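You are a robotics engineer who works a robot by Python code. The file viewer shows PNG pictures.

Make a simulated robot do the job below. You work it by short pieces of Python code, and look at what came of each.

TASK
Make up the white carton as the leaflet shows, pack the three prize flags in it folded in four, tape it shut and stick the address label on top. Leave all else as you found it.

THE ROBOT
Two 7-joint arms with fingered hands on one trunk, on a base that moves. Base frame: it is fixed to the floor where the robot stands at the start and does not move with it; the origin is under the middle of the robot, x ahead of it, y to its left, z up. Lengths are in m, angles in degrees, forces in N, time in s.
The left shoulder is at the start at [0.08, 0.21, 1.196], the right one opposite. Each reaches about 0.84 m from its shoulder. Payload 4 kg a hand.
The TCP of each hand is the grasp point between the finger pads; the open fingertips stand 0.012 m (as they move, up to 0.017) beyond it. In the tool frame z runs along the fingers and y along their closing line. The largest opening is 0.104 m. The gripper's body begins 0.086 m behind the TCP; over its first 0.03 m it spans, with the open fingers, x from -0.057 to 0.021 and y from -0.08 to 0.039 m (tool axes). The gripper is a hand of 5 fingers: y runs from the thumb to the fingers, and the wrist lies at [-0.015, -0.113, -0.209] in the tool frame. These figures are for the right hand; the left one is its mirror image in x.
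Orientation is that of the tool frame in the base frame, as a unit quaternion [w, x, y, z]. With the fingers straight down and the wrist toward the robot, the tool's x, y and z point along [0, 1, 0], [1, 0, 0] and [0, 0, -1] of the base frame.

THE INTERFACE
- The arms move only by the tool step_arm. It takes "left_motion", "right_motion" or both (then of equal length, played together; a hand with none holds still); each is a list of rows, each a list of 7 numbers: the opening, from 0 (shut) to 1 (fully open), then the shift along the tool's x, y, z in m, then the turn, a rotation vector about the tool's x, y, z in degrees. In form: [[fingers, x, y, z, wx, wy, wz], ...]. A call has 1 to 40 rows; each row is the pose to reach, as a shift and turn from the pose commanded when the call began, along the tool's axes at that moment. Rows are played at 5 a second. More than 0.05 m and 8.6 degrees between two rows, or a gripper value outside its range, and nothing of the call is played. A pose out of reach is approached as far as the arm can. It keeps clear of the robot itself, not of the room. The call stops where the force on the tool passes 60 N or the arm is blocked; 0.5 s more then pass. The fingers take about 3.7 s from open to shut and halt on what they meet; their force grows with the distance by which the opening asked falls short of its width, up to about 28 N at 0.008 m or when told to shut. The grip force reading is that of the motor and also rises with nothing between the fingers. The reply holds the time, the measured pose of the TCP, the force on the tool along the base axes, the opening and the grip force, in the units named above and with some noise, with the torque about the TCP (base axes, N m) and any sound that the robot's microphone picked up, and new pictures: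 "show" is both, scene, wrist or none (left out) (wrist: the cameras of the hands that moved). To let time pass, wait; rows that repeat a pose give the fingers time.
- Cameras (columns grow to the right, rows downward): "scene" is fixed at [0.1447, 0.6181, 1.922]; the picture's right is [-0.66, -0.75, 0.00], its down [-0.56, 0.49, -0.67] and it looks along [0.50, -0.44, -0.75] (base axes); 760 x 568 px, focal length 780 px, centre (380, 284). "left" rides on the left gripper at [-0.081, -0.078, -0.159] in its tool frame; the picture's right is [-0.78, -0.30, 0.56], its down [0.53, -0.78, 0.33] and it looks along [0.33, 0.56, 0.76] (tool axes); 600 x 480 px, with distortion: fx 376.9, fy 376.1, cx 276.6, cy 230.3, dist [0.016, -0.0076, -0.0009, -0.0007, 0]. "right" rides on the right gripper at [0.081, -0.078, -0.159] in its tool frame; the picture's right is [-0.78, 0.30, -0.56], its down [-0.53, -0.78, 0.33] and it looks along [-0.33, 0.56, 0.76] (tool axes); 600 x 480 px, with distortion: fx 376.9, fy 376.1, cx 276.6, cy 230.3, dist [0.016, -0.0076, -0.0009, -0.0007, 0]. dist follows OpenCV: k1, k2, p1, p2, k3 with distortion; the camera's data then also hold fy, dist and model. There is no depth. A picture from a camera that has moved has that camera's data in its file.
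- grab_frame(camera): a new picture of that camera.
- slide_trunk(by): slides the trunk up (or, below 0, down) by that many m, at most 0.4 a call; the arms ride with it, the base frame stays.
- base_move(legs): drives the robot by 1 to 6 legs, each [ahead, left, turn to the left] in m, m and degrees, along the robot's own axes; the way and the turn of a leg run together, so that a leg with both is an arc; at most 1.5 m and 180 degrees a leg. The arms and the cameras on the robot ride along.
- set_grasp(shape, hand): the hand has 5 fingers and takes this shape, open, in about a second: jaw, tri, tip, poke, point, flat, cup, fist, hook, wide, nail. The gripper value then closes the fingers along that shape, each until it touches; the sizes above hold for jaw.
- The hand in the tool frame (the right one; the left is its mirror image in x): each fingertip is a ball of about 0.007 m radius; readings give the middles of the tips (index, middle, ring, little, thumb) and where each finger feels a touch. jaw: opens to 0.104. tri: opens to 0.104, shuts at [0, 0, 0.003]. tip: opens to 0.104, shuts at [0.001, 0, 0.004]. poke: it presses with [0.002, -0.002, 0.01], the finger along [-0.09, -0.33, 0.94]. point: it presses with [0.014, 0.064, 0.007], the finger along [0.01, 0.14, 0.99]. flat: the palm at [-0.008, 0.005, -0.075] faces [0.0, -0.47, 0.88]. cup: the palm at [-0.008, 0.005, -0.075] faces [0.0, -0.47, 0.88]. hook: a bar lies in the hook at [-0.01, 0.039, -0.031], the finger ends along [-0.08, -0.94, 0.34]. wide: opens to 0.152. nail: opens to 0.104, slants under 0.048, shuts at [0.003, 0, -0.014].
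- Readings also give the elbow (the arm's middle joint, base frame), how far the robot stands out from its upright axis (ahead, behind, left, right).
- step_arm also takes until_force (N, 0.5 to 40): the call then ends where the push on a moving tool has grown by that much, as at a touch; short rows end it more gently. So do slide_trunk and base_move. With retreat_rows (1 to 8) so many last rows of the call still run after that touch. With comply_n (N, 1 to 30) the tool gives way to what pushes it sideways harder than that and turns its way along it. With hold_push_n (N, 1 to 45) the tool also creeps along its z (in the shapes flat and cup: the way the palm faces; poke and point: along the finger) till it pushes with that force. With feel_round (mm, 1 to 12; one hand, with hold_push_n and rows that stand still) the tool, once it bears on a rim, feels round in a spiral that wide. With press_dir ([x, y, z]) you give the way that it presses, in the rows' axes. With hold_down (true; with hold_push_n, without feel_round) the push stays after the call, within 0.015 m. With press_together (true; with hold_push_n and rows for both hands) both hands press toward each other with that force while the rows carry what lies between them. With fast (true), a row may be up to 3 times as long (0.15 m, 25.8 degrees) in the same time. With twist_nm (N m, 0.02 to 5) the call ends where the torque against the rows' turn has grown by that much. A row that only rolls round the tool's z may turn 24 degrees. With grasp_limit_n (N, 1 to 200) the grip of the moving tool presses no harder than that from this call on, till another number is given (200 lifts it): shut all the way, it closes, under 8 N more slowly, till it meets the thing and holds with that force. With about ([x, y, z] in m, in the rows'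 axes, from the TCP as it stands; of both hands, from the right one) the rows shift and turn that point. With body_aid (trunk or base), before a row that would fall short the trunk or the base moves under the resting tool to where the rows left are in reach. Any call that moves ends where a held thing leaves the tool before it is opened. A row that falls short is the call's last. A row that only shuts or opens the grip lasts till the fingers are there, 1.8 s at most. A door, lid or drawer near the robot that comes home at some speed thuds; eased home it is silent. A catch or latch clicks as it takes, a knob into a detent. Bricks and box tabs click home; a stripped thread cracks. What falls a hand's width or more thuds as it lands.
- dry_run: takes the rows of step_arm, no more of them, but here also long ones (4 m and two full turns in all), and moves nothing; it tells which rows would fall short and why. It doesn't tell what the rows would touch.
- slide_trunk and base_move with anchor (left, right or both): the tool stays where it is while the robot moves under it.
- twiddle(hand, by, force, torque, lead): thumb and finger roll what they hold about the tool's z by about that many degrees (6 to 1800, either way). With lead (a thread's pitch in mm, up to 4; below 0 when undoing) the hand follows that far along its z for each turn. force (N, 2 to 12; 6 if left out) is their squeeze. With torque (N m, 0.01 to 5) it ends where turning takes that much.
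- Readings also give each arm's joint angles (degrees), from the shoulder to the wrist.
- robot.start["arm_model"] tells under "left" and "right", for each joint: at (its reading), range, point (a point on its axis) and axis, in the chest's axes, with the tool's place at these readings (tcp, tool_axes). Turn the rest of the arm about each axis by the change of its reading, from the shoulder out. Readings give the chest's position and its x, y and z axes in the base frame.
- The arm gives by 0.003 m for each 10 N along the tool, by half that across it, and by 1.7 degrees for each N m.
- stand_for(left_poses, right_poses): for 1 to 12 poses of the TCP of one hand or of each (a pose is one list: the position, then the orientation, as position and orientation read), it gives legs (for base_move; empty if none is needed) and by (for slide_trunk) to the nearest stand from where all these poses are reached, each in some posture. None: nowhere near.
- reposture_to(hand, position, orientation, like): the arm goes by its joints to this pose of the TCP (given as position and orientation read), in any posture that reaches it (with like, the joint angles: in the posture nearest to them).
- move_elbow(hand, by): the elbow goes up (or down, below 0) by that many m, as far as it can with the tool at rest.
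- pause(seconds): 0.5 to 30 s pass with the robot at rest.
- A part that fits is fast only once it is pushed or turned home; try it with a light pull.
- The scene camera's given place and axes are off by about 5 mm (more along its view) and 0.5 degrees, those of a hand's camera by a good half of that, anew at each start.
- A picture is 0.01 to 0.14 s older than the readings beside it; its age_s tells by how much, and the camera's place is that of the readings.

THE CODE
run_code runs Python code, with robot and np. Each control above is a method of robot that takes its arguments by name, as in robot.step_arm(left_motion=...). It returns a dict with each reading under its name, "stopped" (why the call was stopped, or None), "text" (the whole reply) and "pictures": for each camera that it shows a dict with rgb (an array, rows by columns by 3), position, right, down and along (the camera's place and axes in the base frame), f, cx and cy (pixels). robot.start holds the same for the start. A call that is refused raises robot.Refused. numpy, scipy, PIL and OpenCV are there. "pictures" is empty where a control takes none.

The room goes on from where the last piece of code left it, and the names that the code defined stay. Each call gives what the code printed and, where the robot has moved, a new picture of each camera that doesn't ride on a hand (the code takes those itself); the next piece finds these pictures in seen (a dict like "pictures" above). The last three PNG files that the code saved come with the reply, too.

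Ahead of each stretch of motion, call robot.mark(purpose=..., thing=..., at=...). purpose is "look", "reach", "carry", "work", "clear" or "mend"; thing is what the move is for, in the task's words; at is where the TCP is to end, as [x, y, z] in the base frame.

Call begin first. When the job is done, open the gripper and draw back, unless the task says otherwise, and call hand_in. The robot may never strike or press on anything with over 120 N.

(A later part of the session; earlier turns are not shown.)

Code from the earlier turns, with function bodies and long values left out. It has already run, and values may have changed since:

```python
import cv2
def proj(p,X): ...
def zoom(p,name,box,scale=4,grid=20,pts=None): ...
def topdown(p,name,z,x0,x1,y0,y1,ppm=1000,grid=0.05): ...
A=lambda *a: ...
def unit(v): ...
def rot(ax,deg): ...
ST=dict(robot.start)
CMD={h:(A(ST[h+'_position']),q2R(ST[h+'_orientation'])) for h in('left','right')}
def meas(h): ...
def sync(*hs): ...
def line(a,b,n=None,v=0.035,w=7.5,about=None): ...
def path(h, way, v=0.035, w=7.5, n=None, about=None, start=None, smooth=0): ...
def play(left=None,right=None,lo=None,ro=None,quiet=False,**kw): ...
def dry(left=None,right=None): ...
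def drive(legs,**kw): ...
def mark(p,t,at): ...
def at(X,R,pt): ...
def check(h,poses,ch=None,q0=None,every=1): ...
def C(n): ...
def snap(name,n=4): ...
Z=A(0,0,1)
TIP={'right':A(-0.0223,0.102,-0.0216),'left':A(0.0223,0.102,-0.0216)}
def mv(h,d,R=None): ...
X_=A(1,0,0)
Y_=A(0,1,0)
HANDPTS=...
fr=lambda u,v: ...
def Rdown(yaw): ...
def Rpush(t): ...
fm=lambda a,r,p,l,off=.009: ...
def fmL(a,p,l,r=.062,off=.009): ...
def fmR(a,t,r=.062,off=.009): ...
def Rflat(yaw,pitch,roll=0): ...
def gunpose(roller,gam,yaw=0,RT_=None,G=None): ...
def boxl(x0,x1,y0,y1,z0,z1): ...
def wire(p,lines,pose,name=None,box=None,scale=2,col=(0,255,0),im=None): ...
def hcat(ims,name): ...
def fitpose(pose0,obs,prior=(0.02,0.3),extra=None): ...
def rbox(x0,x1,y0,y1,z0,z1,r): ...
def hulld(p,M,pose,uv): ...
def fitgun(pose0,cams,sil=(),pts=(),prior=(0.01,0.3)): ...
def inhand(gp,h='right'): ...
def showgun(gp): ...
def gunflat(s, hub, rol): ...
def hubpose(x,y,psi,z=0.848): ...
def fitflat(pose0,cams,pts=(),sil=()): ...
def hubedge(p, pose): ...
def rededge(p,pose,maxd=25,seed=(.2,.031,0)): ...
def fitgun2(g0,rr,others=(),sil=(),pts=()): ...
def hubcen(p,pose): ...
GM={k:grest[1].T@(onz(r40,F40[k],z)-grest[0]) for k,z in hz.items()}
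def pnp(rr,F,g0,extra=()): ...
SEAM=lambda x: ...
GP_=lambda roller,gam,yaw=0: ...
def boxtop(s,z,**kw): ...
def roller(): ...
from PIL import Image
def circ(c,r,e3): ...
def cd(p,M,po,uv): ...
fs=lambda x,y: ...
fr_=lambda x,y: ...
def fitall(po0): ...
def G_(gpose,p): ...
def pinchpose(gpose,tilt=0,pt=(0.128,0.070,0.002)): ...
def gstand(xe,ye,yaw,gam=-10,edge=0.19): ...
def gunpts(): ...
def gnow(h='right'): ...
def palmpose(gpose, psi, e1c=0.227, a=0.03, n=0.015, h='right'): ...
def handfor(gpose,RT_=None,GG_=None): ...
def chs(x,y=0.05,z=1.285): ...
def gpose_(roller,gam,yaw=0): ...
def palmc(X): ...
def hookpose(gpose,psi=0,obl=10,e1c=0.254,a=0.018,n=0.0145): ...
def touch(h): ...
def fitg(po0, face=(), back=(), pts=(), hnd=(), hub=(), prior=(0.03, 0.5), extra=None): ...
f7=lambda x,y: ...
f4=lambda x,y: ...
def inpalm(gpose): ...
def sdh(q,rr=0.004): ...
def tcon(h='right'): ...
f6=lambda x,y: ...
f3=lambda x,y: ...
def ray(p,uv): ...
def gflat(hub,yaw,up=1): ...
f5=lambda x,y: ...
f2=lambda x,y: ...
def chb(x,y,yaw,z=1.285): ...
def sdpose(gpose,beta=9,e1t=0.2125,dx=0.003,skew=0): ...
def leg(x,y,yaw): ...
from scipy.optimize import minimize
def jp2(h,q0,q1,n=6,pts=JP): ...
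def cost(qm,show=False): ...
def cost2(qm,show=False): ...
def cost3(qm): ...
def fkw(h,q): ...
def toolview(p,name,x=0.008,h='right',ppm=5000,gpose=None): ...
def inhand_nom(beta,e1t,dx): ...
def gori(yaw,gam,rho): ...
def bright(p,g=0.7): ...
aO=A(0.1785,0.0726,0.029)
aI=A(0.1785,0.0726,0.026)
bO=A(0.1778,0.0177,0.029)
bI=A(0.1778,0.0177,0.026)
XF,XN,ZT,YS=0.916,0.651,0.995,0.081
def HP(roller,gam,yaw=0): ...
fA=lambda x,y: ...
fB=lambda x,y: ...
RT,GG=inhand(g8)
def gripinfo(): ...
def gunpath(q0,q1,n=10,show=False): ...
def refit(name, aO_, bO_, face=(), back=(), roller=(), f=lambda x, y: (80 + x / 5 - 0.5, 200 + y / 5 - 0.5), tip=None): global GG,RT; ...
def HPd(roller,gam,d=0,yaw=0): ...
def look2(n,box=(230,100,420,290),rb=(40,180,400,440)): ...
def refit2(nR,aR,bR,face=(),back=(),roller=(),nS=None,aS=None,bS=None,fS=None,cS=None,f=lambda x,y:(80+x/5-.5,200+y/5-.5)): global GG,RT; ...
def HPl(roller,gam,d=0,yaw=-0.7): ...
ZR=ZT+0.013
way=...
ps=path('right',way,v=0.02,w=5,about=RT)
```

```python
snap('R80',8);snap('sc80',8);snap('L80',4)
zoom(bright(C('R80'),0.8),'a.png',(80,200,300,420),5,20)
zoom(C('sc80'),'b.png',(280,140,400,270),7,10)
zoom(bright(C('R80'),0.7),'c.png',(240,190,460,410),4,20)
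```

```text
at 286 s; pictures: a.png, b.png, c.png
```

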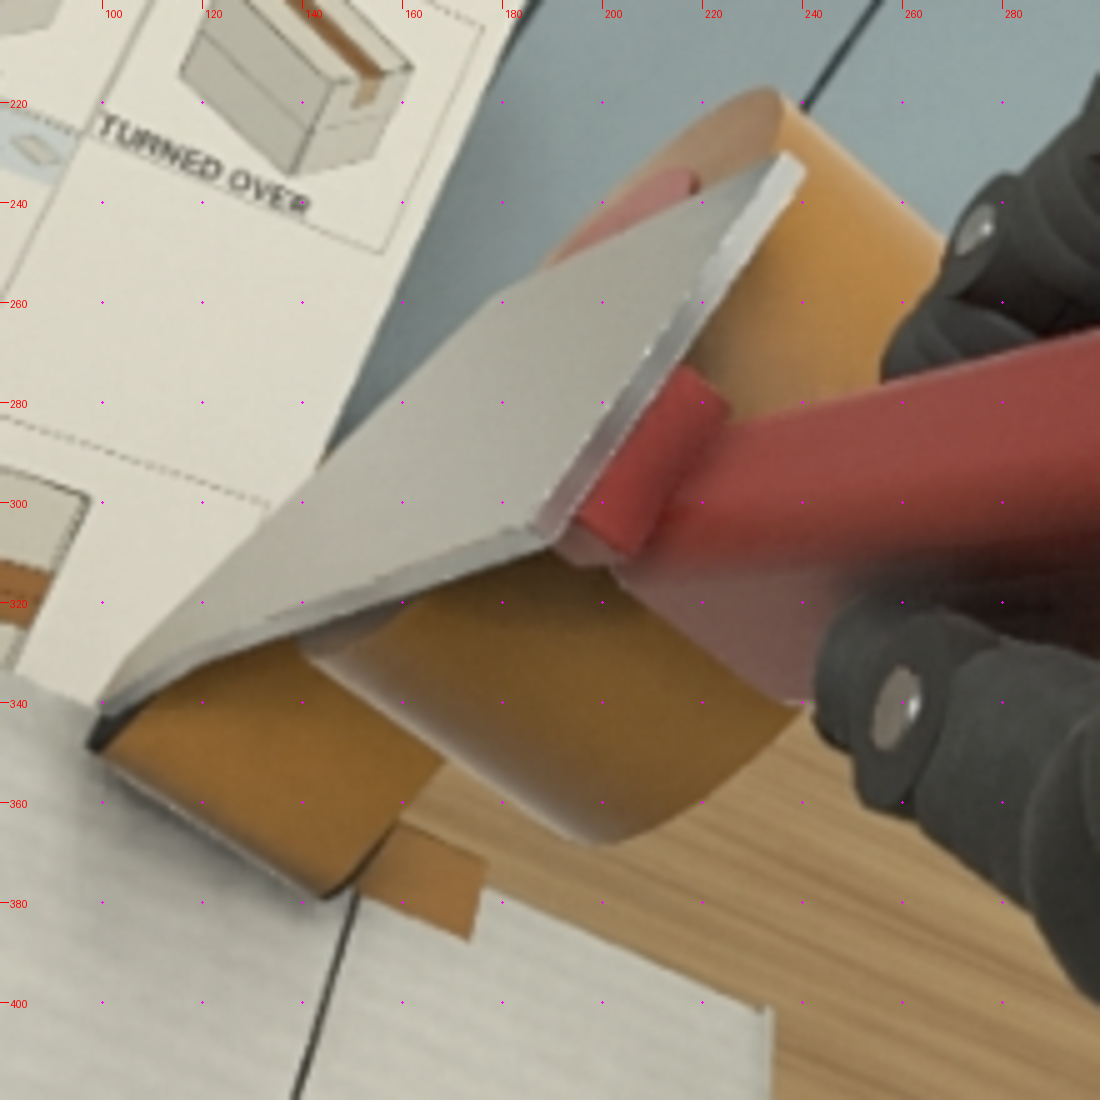

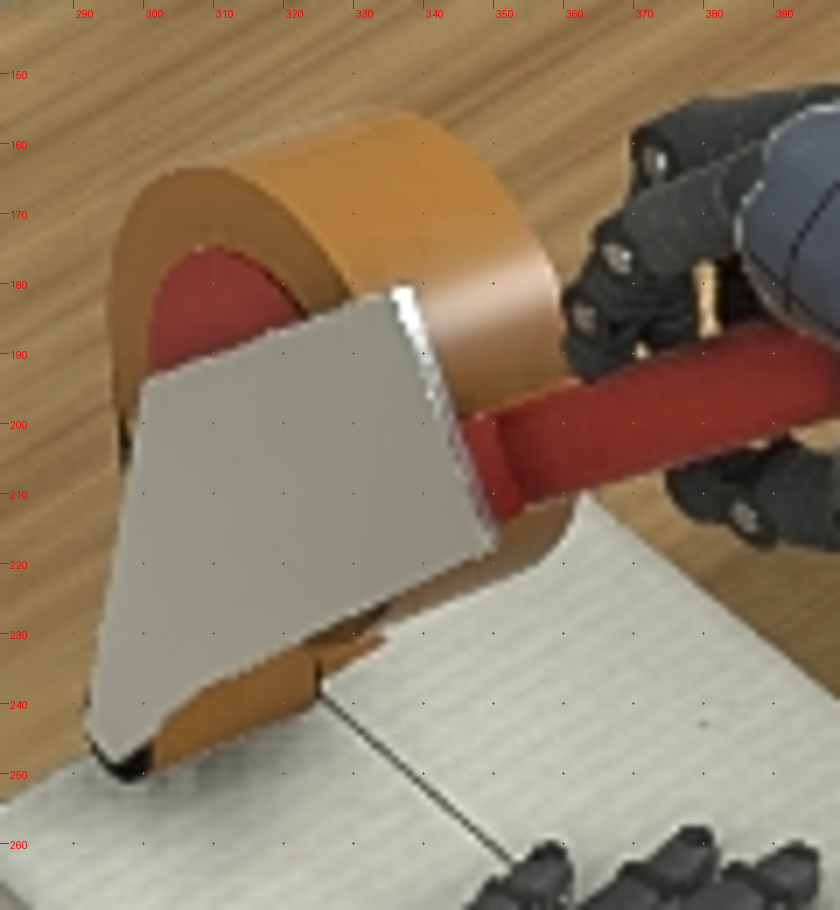

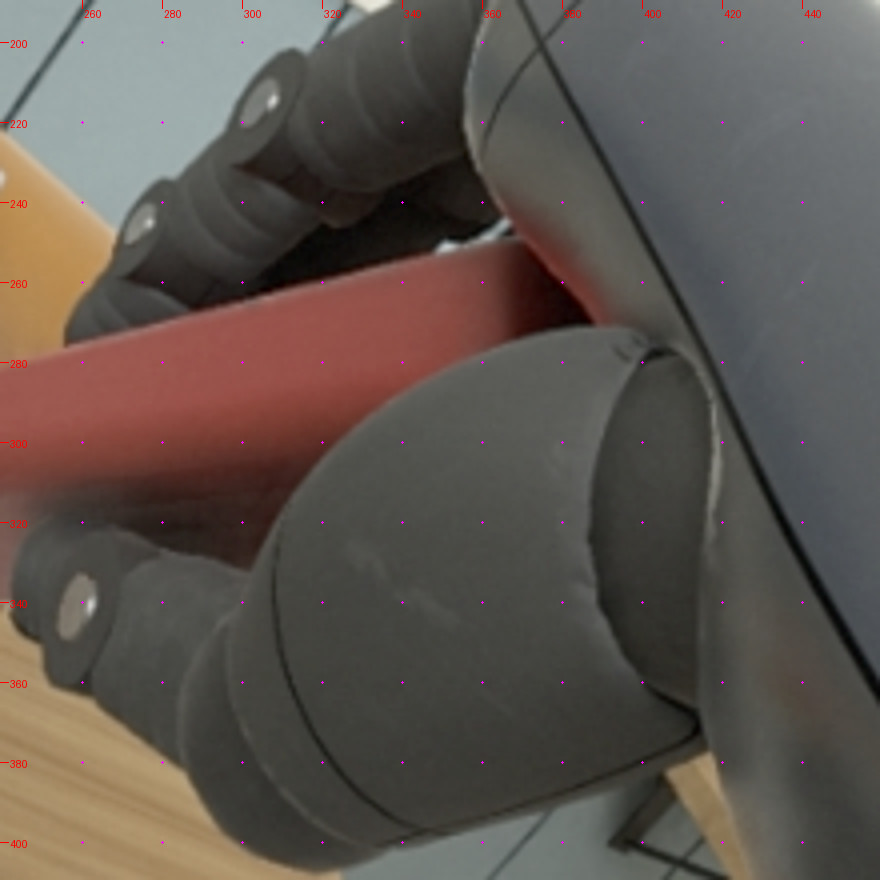

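```python
g12=refit2('R80',(783,152),(530,523),face=[(765,87),(670,135),(570,238),(298,645)],back=[(600,845),(680,812),(790,722)],roller=[(110,765),(320,897),(365,862)],
  nS='sc80',aS=(392,290),bS=(490,550),cS=(143,382),fS=lambda x,y:(280+x/7-.5,140+y/7-.5))
print('gam',np.degrees(np.arcsin(g12[1][2,0])),'yaw',np.degrees(np.arctan2(-g12[1][1,0],-g12[1][0,0])))
```

```text
res [-0.6 -0.1 -0.5 -0.2 -0.1 -0.3 -0.3  0.3  0.1 -0.1  0.3  0.   0.2 -0.6 -0.5 -0.2 -0.9  0.5  0.3  0.3 -0.4 -0.4 -0.3]
roller in tool [ 0.0098 -0.0096  0.2202] butt [-0.0043 -0.008  -0.0741] beta 5.8 skew -2.0 roll -7.2
roller [0.8966 0.1111 1.0096] e1 [-0.729 -0.109  0.675] e3 [0.013 0.985 0.174] touch [[0.2113, 0.043, 0.0093], [0.2141, 0.0425, -0.0069], [0.2175, 0.0204, 0.0]]
gam 42.47424181527663 yaw 8.510092539162974
at 286 s; pictures: none, as the robot has not moved
```

```python
mark('work','tape',CMD['right'][0])
r=drive([leg(0.05,0.29,-20)],anchor='both')
snap('R81',6);snap('sc81',6);look2(81,box=(250,110,450,310))
```

```text
t 290.6 stopped: None
  l P [0.7449 0.1208 0.9343] err [0. 0. 0.] 0.0deg F [-2.3, -1.8, 11.0] T [-0.58, -0.35, -0.14] open 0.096 gf 0.2 q [17, 61, -56, 29, 112, -51, -82]
  r P [0.7599 0.0853 1.1801] err [0. 0. 0.] 0.0deg F [-3.1, -1.2, 2.2] T [0.03, -0.62, 0.25] open 0.0145 gf 27.7 q [11, 74, -66, 67, 20, -37, 48]
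  | left_touch: [[-0.0116, 0.0937, -0.0201], [0.0102, 0.103, -0.0152], [0.0336, 0.0953, -0.0189], -, [-0.0256, 0.0036, -0.0649]]
  | right_touch: [[0.0073, 0.0115, 0.005], [-0.0108, 0.0109, 0.0038], -, -, [-0.0012, -0.0111, 0.0021]]
  | stops so far: 1, the hardest at 62 N
[0.0571, 0.2851, -19.6] [0.0571, 0.2854, 1.2648]
[0.897  0.1121 1.0093] [[0.0056, 0.0151, 0.0042], [-0.0113, 0.0153, 0.0024], [-0.0272, 0.0095, 0.0012], [-0.0434, 0.0112, -0.0124], [-0.0008, -0.0142, 0.0034]]
at 291 s; pictures: scene, a.png
```

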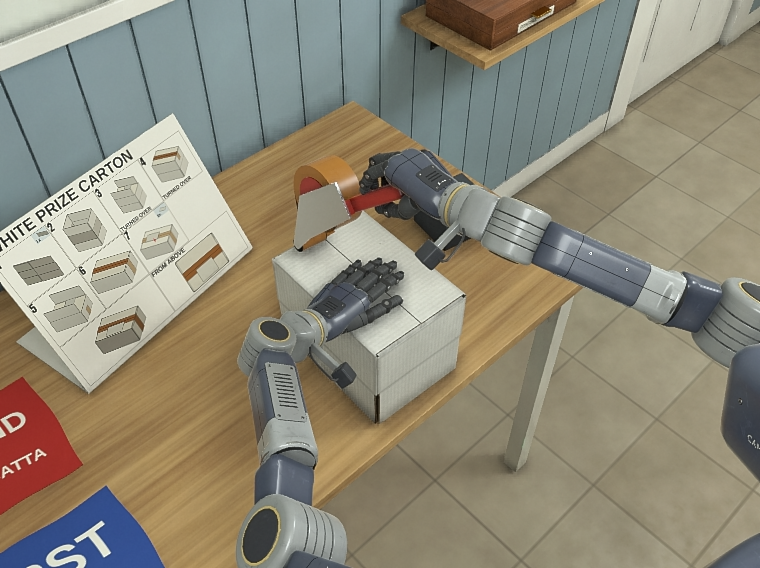

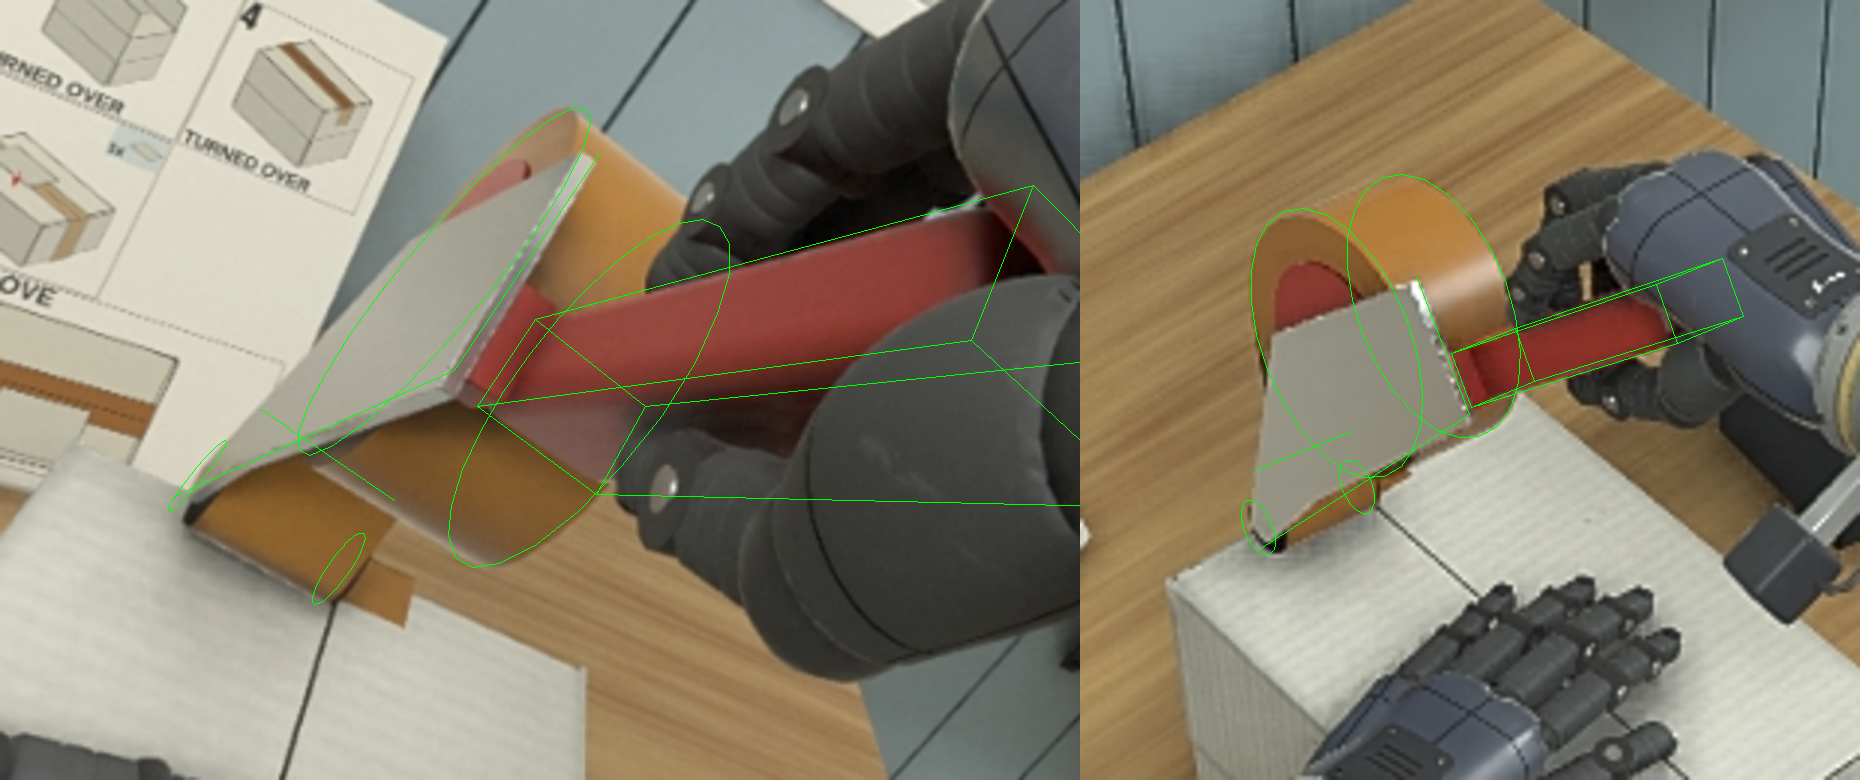

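```python
CMD['right']=way[-1]
Rn=Rflat(-88,16);tl=A(0.765,0.140,ZT+0.007)
P0=CMD['left']
l1=(P0[0]+A(0,0.005,0.022),P0[1]);l2=at(tl+A(0,0,0.014),Rn,TIP['left'])
ps=path('left',[l1,l2],smooth=0.7)
print((l2[0]+HANDPTS['left']@Rn.T).round(3)[:7]);print(dry(left=ps)['text'][:60])
mark('work','white carton',l2[0])
r=play(left=ps,lo=1.0)
sync('left')
l3=at(tl+A(0,0,-0.006),Rn,TIP['left'])
r=play(left=line(CMD['left'],l3,3)+[l3],lo=1.0)
snap('R82',6);snap('sc82',6);look2(82,box=(250,110,450,310))
```

```text
[[0.73  0.146 1.014]
 [0.754 0.135 1.014]
 [0.776 0.146 1.017]
 [0.797 0.171 1.024]
 [0.691 0.187 1.03 ]
 [0.714 0.244 1.041]
 [0.789 0.253 1.052]]
every row is in reach
left fingertips at the last pose, as now bent (base frame): [[0.732, 0.145, 1.017], [0.755, 0.135, 1.014], [0.777, 0.145, 1.017], [0.798, 0.169, 1.025], [0.705, 0.187, 1.031]]
every row is in reach
left fingertips at the last pose, as n
t 292.0 stopped: None
  l P [0.7404 0.2347 0.9735] err [ 1.   0.3 -0.1] 0.2deg F [0.4, -3.1, 2.6] T [0.56, -0.03, 0.01] open 0.096 gf 0.0 q [29, 70, -64, 35, 105, -70, -75]
  | right_touch: [[0.0071, 0.0116, 0.0047], [-0.0094, 0.0116, 0.0039], -, -, [-0.0019, -0.0114, 0.0022]]
  | left joints allow a turn about the tool's z of: [20.0, -170.0]
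  | stops so far: 1, the hardest at 62 N
t 293.3 stopped: None
  l P [0.7403 0.2342 0.9557] err [ 0.9 -0.2  2.1] 0.6deg F [1.2, -2.5, 3.8] T [0.01, -0.1, -0.05] open 0.096 gf 0.1 q [28, 68, -64, 34, 105, -69, -77]
  | left_touch: [[-0.011, 0.0947, -0.0188], [0.0107, 0.1069, -0.0158], [0.0331, 0.0958, -0.0176], -, -]
  | right_touch: [[0.0072, 0.0108, 0.005], [-0.0102, 0.0108, 0.0038], -, -, [-0.0012, -0.0107, 0.0021]]
  | left joints allow a turn about the tool's z of: [10.0, -170.0]
  | stops so far: 1, the hardest at 62 N
[0.9005 0.1121 1.0109] [[0.0071, 0.0161, 0.0045], [-0.01, 0.0164, 0.0041], [-0.0272, 0.0095, 0.0012], [-0.0434, 0.0112, -0.0124], [0.0, -0.0148, 0.002]]
at 293 s; pictures: scene, a.png
```

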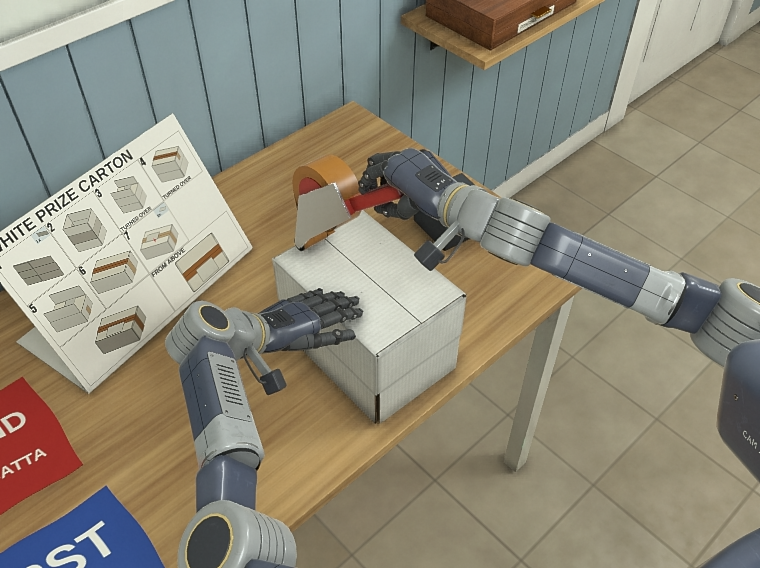

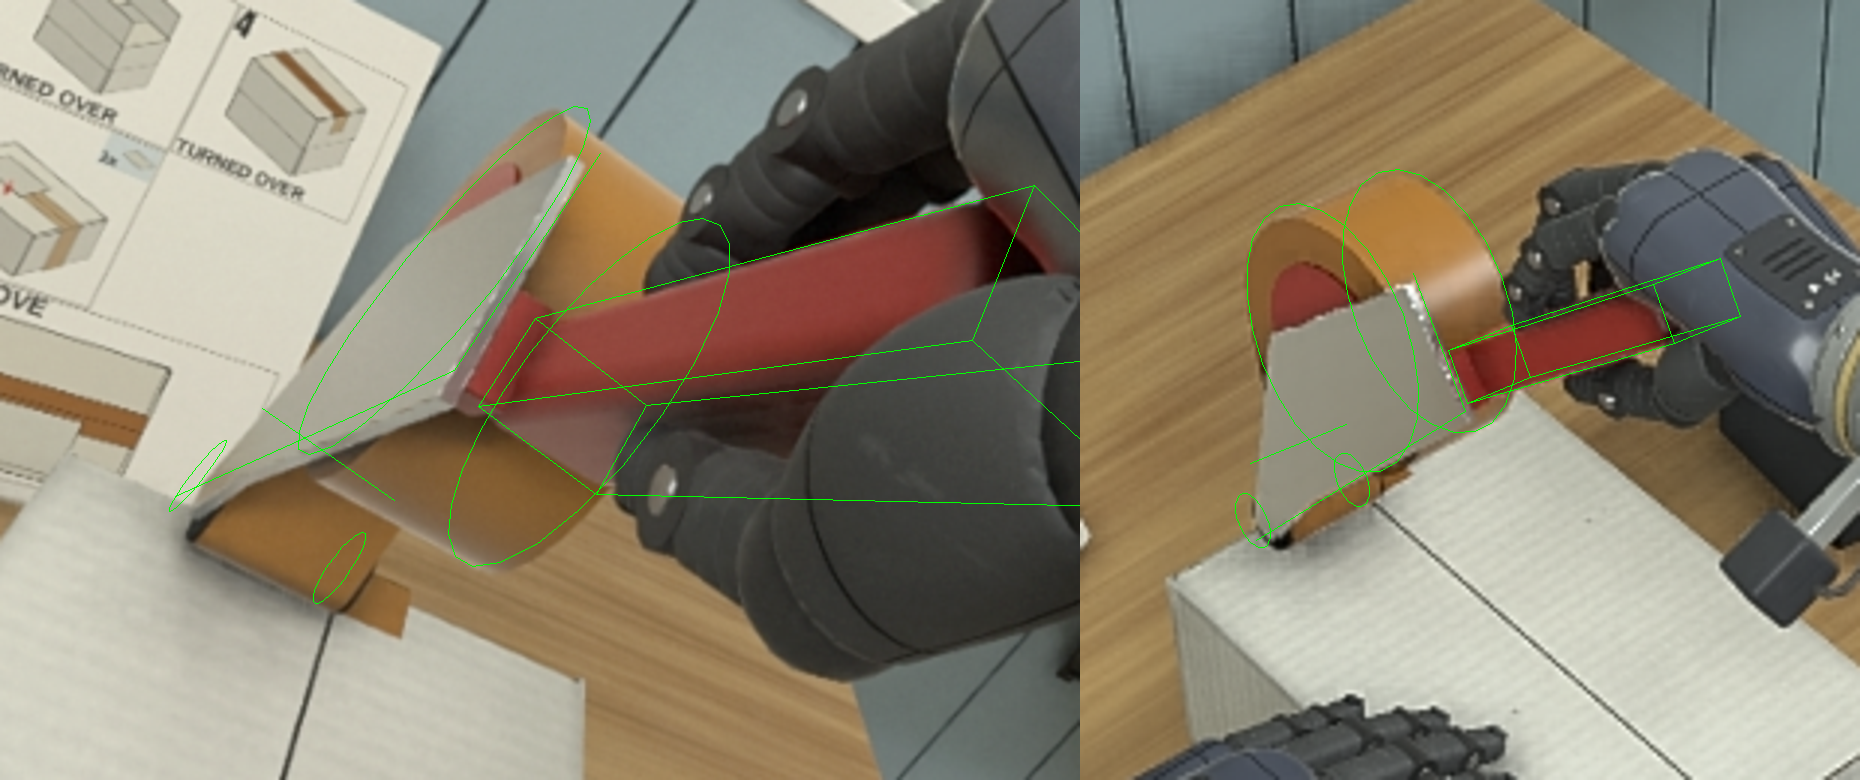

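```python
def edgemodel():
    E=[]
    def seg(a,b,n):
        a=A(a);b=A(b)
        for s in np.linspace(0.08,0.92,n): E.append((a+(b-a)*s,unit(b-a)))
    seg(aO,GM['c'],10);seg(aO,bO,8);seg(aI,bI,10);seg(bI,A(0.04,-0.0022,0.026),14);seg(bO,A(0.04,-0.0022,0.029),8);seg(GM['c'],A(0.0127,0.0253,0.029),8)
    return np.array([e[0] for e in E]),np.array([e[1] for e in E])
EP,ET=edgemodel()
def track(name,show=True,rng=(7,7,9),set_=True):
    global RT,GG
    p=C(name);P,R=meas('right');im=cv2.GaussianBlur(np.sqrt(p['rgb'].astype(np.float32)),(0,0),1.0)
    gx=cv2.Sobel(im,cv2.CV_32F,1,0)/8;gy=cv2.Sobel(im,cv2.CV_32F,0,1)/8
    im2=cv2.GaussianBlur(im,(0,0),1.8);gx2=cv2.Sobel(im2,cv2.CV_32F,1,0)/8;gy2=cv2.Sobel(im2,cv2.CV_32F,0,1)/8
    T=A([t for t in ST['right_touch'] if t is not None]);ty=(T[:-1,1].mean()+T[-1,1])/2
    cam=R.T@(p['position']-P);piv0=A(0.216,0.0315,0)
    def pose(x):
        G=rot(X_,-x[0])@rot(Y_,-x[1])@rot(Z,-x[2])@np.stack([-Z,Y_,X_],1)
        return A(x[4]*1e-3,ty+x[5]*1e-3,0.0035)-G@(piv0+A(x[3]*1e-3,0,0)),G
    def pts(x):
        t,G=pose(x);c=G.T@(cam-t);X=[EP];D=[ET]
        for cen,r_,sgn in(((.104,.06),.054,1),((.104,.06),.054,-1),((0,0),.012,-1)):
            d=c[:2]-A(cen);a0=np.arctan2(d[1],d[0]);da=np.arccos(r_/np.linalg.norm(d));an=a0+sgn*da
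            e3s=np.linspace(0.02,-0.005,6) if sgn>0 else np.linspace(0.02,-0.02,9)
            X.append(np.stack([cen[0]+r_*np.cos(an)+0*e3s,cen[1]+r_*np.sin(an)+0*e3s,e3s],1));D.append(np.tile(Z,(len(e3s),1)))
            if r_>0.05:
                aa=an+(np.linspace(0.05,1.0,8) if sgn>0 else np.linspace(0.05,0.9,8));e3=0.024 if sgn>0 else -0.024
                X.append(np.stack([cen[0]+r_*np.cos(aa),cen[1]+r_*np.sin(aa),e3+0*aa],1));D.append(np.stack([-np.sin(aa),np.cos(aa),0*aa],1))
        X=np.vstack(X);D=np.vstack(D);W=lambda Q:P+(t+Q@G.T)@R.T
        uv=proj(p,W(X));d=proj(p,W(X+1e-3*D))-uv;d/=np.linalg.norm(d,axis=1)[:,None]
        return uv,np.stack([-d[:,1],d[:,0]],1)
    def score(x,a=gx,b=gy):
        uv,n=pts(x);u=uv.astype(np.float32)[None]
        g=cv2.remap(a,u[...,0],u[...,1],cv2.INTER_LINEAR)[0]*n[:,:1]+cv2.remap(b,u[...,0],u[...,1],cv2.INTER_LINEAR)[0]*n[:,1:]
        return -np.mean(np.sqrt(np.linalg.norm(g,axis=1)))+0.0004*(x[4]+1)**2+0.001*x[5]**2+0.0002*x[3]**2
    b0=np.degrees(np.arcsin(-GG[1,0]));s0=np.degrees(np.arcsin(GG[0,0]));r0=np.degrees(np.arcsin(GG[0,1]))
    t_,G_t=pose(A(5,0,0,0,0,0));sb=np.sign(np.degrees(np.arcsin(-G_t[1,0])));t_,G_t=pose(A(0,5,0,0,0,0));ss=np.sign(G_t[0,0]);t_,G_t=pose(A(0,0,5,0,0,0));sr=np.sign(G_t[0,1])
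    cand=[]
    for b in np.arange(-rng[0],rng[0]+.1,1.4):
        for s in np.arange(-rng[1],rng[1]+.1,1.4):
            for rr in np.arange(-rng[2],rng[2]+.1,3):
                x=A(sb*(b0+b),ss*(s0+s),sr*(r0+rr),0,-1,0);cand.append((score(x,gx2,gy2),x))
    cand.sort(key=lambda c:c[0]);out=[]
    for _,x in cand[:5]:
        sim=lambda x,k:np.vstack([x,x+np.diag([k,k,2*k,2*k,k,k])])
        s_=minimize(lambda x:score(x,gx2,gy2),x,method='Nelder-Mead',options=dict(maxfev=250,initial_simplex=sim(x,1)))
        s_=minimize(score,s_.x,method='Nelder-Mead',options=dict(maxfev=250,initial_simplex=sim(s_.x,.5)));out.append((s_.fun,s_.x))
    out.sort(key=lambda c:c[0]);x=out[0][1]
    if set_: RT,GG=pose(x)
    gripinfo();g=gnow();print('score %.2f'%-out[0][0],'roller',g[0].round(4),'gam %.1f yaw %.1f tilt %.1f'%(np.degrees(np.arcsin(g[1][2,0])),np.degrees(np.arctan2(-g[1][0,2],g[1][1,2])),np.degrees(np.arcsin(g[1][2,2]))))
    return g
import time;t0=time.time();g13=track('R82');print(time.time()-t0);look2(82,box=(250,110,450,310))
```

```text
roller in tool [ 0.0044 -0.0149  0.2208] butt [-0.005  -0.0037 -0.0735] beta 3.9 skew -1.6 roll -2.6
score 0.93 roller [0.8971 0.1068 1.0065] gam 43.9 yaw 2.2 tilt 6.3
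1.102196455001831
[0.8971 0.1068 1.0065] [[0.0071, 0.0161, 0.0045], [-0.01, 0.0164, 0.0041], [-0.0272, 0.0095, 0.0012], [-0.0434, 0.0112, -0.0124], [0.0, -0.0148, 0.002]]
at 293 s; pictures: a.png
```

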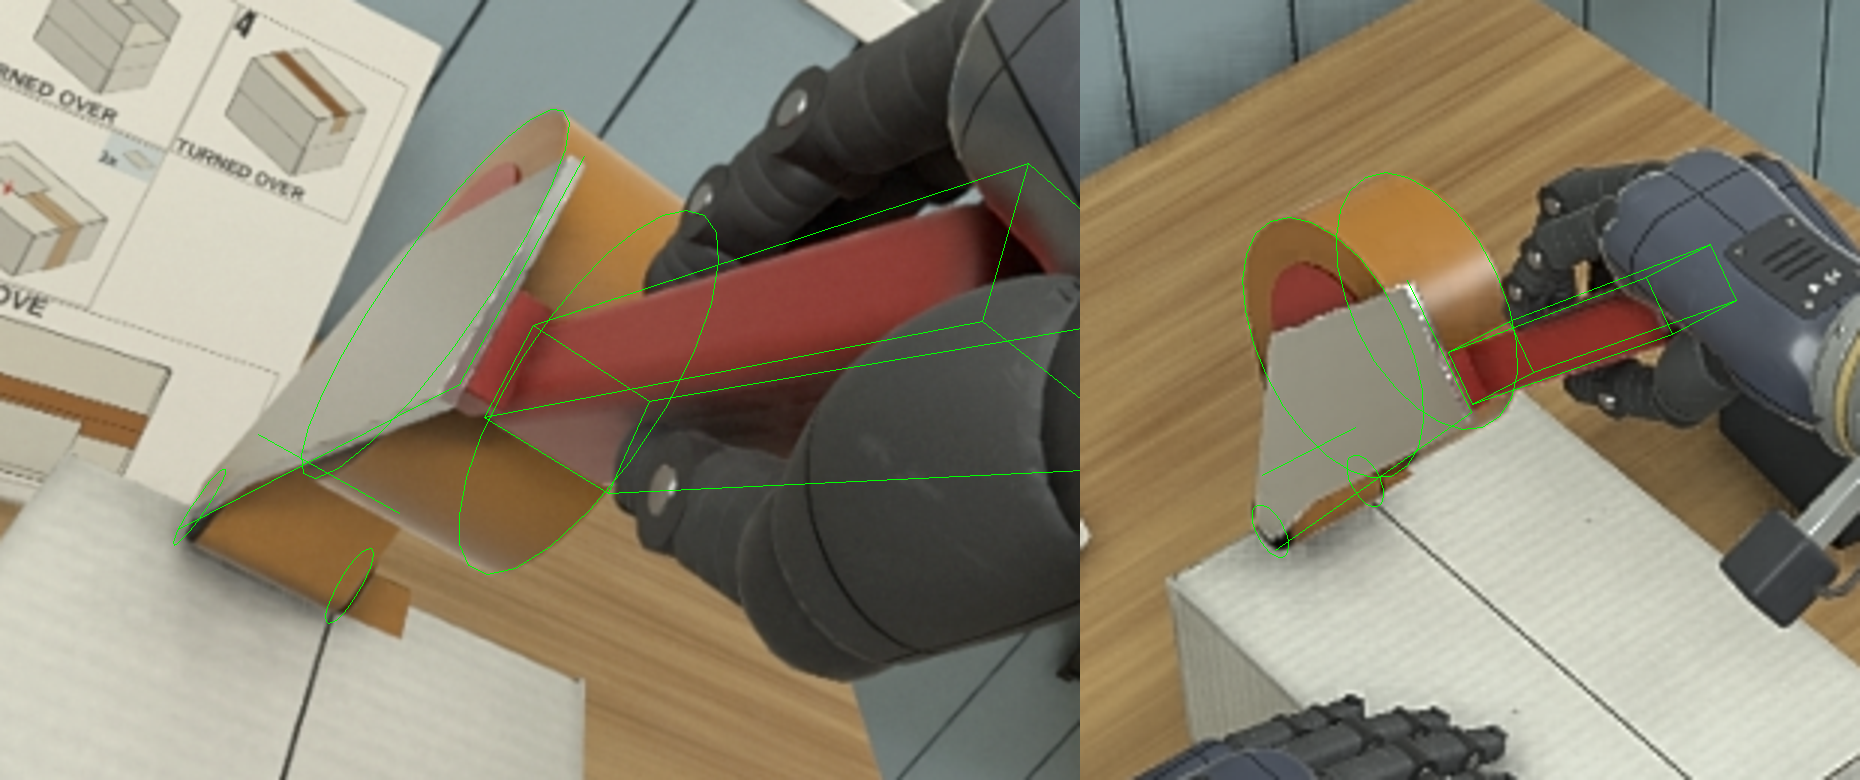

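```python
sync('right');RTl,GGl=RT.copy(),GG.copy();ZR=1.0065
way=[HPl((0.894,0.1045,ZR),34,0,24),HPl((0.862,0.088,ZR),28,0,24),HPl((0.845,0.083,ZR),25,0,10),HPl((0.825,0.082,ZR),23,0,1)]
ps=path('right',way,v=0.022,w=5,about=RT,smooth=0.5)
more=path('right',[HPl((XN+0.01,0.083,ZR),15,0,0),HPl((XN-0.012,0.083,0.94),8,0,0),HPl((XN-0.012,0.083,0.94),45,0,0)],start=way[-1],v=0.045,w=8)
t_=dry(right=ps+more)['text'];print(len(ps),t_[:200]);q=check('right',ps+more,every=3)
```

```text
every row is in reach
right fingertips at the last pose, as now bent (base frame): [[0.519, 0.092, 1.124], [0.519, 0.076, 1.125], [0.512, 0.058, 1.124], [0.505, 0.043, 1.136], [0.494, 0.084, 1.106]]
12 every row is in reach
right fingertips at the last pose, as now bent (base frame): [[0.519, 0.092, 1.124], [0.519, 0.076, 1.125], [0.512, 0.058, 1.124], [0.505, 0.043, 1.136], [0.494, 0.084, 1.106]]
r 0 [ 16.  73. -69.  69.  23. -29.  45.] err 0.000 0.0 margin 51 elbow [ 0.28 -0.12  1.17]
r 3 [ 26.  81. -89.  65.  36.   1.  44.] err 0.000 0.0 margin 43 elbow [ 0.25 -0.16  1.22]
r 6 [ 36.  73. -90.  70.  32.  13.  39.] err 0.000 0.0 margin 51 elbow [ 0.21 -0.19  1.18]
r 9 [ 32.  39. -61.  89.   9. -10.  23.] err 0.000 0.0 margin 58 elbow [ 0.16 -0.09  1.03]
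r 12 [ 14.  10. -39. 104. -24. -12.  26.] err 0.000 0.0 margin 43 elbow [0.09 0.03 0.97]
r 15 [-14. -22.  -7. 120.  -4.  10.  -1.] err 0.000 0.0 margin 27 elbow [-0.07  0.07  1.  ]
r 18 [-14. -27.  -5. 107.  -4.  30.  -1.] err 0.000 0.0 margin 39 elbow [-0.09  0.08  1.01]
r 21 [-15.  -6.  -8. 127.  -4. -36.  -0.] err 0.000 0.0 margin 20 elbow [0.01 0.06 0.97]
r 22 [-15.  10.  -8. 127.  -3. -59.   0.] err 0.000 0.0 margin 20 elbow [0.09 0.06 0.97]
at 293 s; pictures: scene
```

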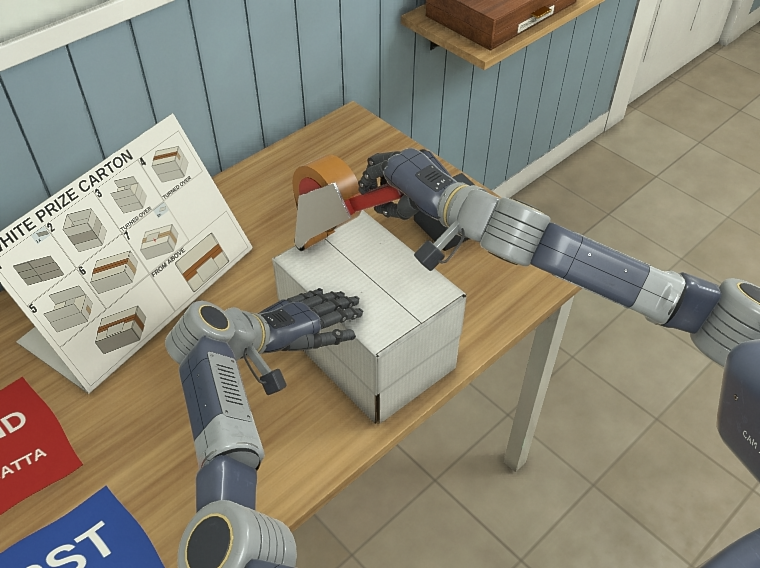

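```python
ps=path('right',way[:2],v=0.02,w=4.5,about=RT,smooth=0.4);n=len(ps)
Lp=mv('left',(0,0,-0.005))
mark('work','tape',ps[-1][0])
r=play(left=line(CMD['left'],Lp,3)+[Lp]*(n-3),right=ps,lo=1.0,ro=0)
snap('R83',6);snap('sc83',6);g=track('R83');look2(83,box=(250,110,450,310))
```

```text
t 296.3 stopped: None
  l P [0.7404 0.2317 0.9543] err [ 1.  -2.7  5.7] 1.7deg F [0.3, -3.3, 9.7] T [-0.47, -0.07, -0.11] open 0.0 gf 0.1 q [28, 68, -63, 33, 105, -69, -79]
  r P [0.6956 0.017  1.1352] err [-1.2 -0.6 -0.7] 0.3deg F [-3.5, -2.7, 0.2] T [-0.14, -0.29, 0.21] open 0.0142 gf 28.2 q [37, 74, -93, 71, 44, 14, 28]
  | left_touch: [[-0.0124, 0.0938, -0.0183], [0.0109, 0.1053, -0.015], [0.0319, 0.0963, -0.0182], -, -]
  | right_touch: [[0.007, 0.0117, 0.0046], [-0.0095, 0.0109, 0.004], -, -, [0.0004, -0.0108, 0.0022]]
  | left joints allow a turn about the tool's z of: [10.0, -170.0]
  | right joints allow a turn about the tool's z of: [230.0, -150.0]
  | stops so far: 1, the hardest at 62 N
roller in tool [ 0.006  -0.0162  0.2202] butt [-0.0047 -0.0039 -0.074 ] beta 3.7 skew -1.7 roll -3.5
score 0.96 roller [0.8586 0.0886 1.0044] gam 28.4 yaw 23.6 tilt 1.2
[0.8586 0.0886 1.0044] [[0.0071, 0.0161, 0.0045], [-0.0098, 0.0152, 0.0037], [-0.0272, 0.0095, 0.0012], [-0.0434, 0.0112, -0.0124], [0.0, -0.0156, 0.0016]]
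at 296 s; pictures: scene, a.png
```

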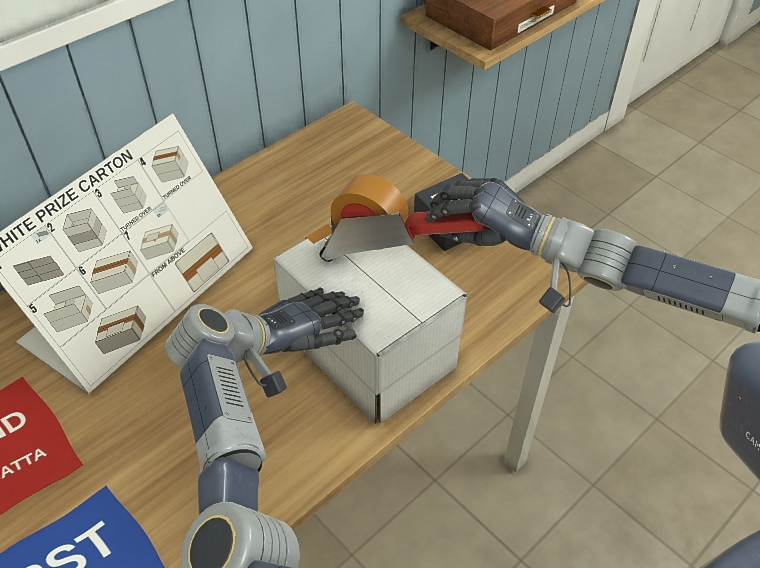

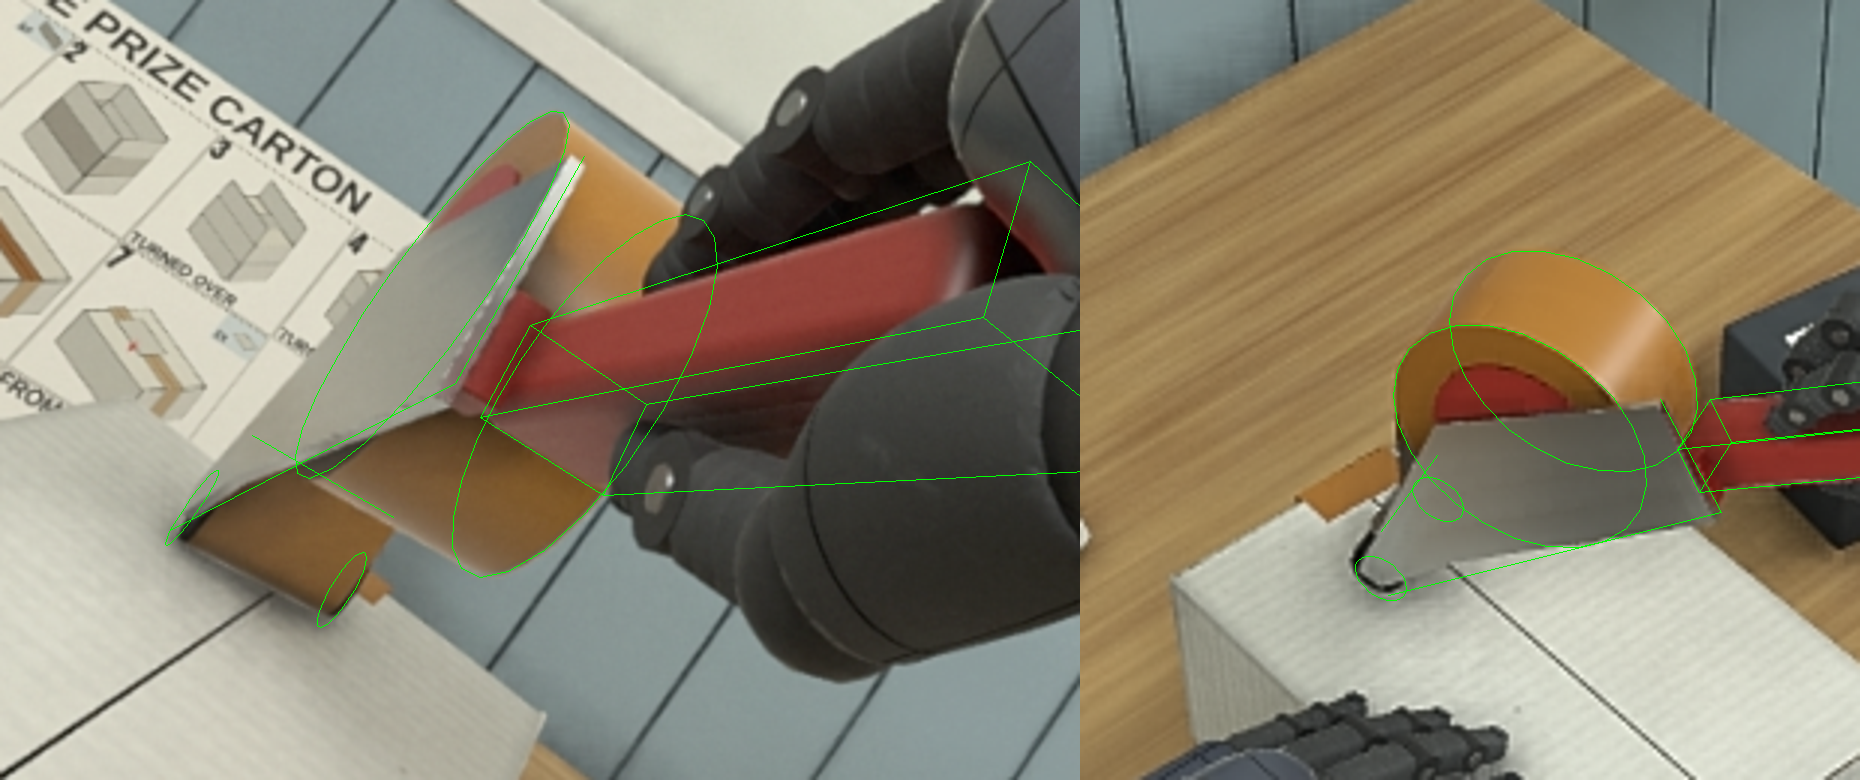

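```python
snap('sc84',10);snap('R84',10);snap('L84',6)
i1=topdown(C('sc55'),'a.png',0.995,0.83,0.96,0.02,0.15,ppm=6000,grid=0.01)
i2=topdown(C('sc84'),'a.png',0.995,0.83,0.96,0.02,0.15,ppm=6000,grid=0.01)
hcat([i1,i2],'a.png')
zoom(bright(C('R84'),0.7),'b.png',(60,280,240,420),6,0)
Image.fromarray(C('L84')['rgb']).resize((1200,960),Image.BICUBIC).save('c.png')
```

```text
at 296 s; pictures: a.png, b.png, c.png
```

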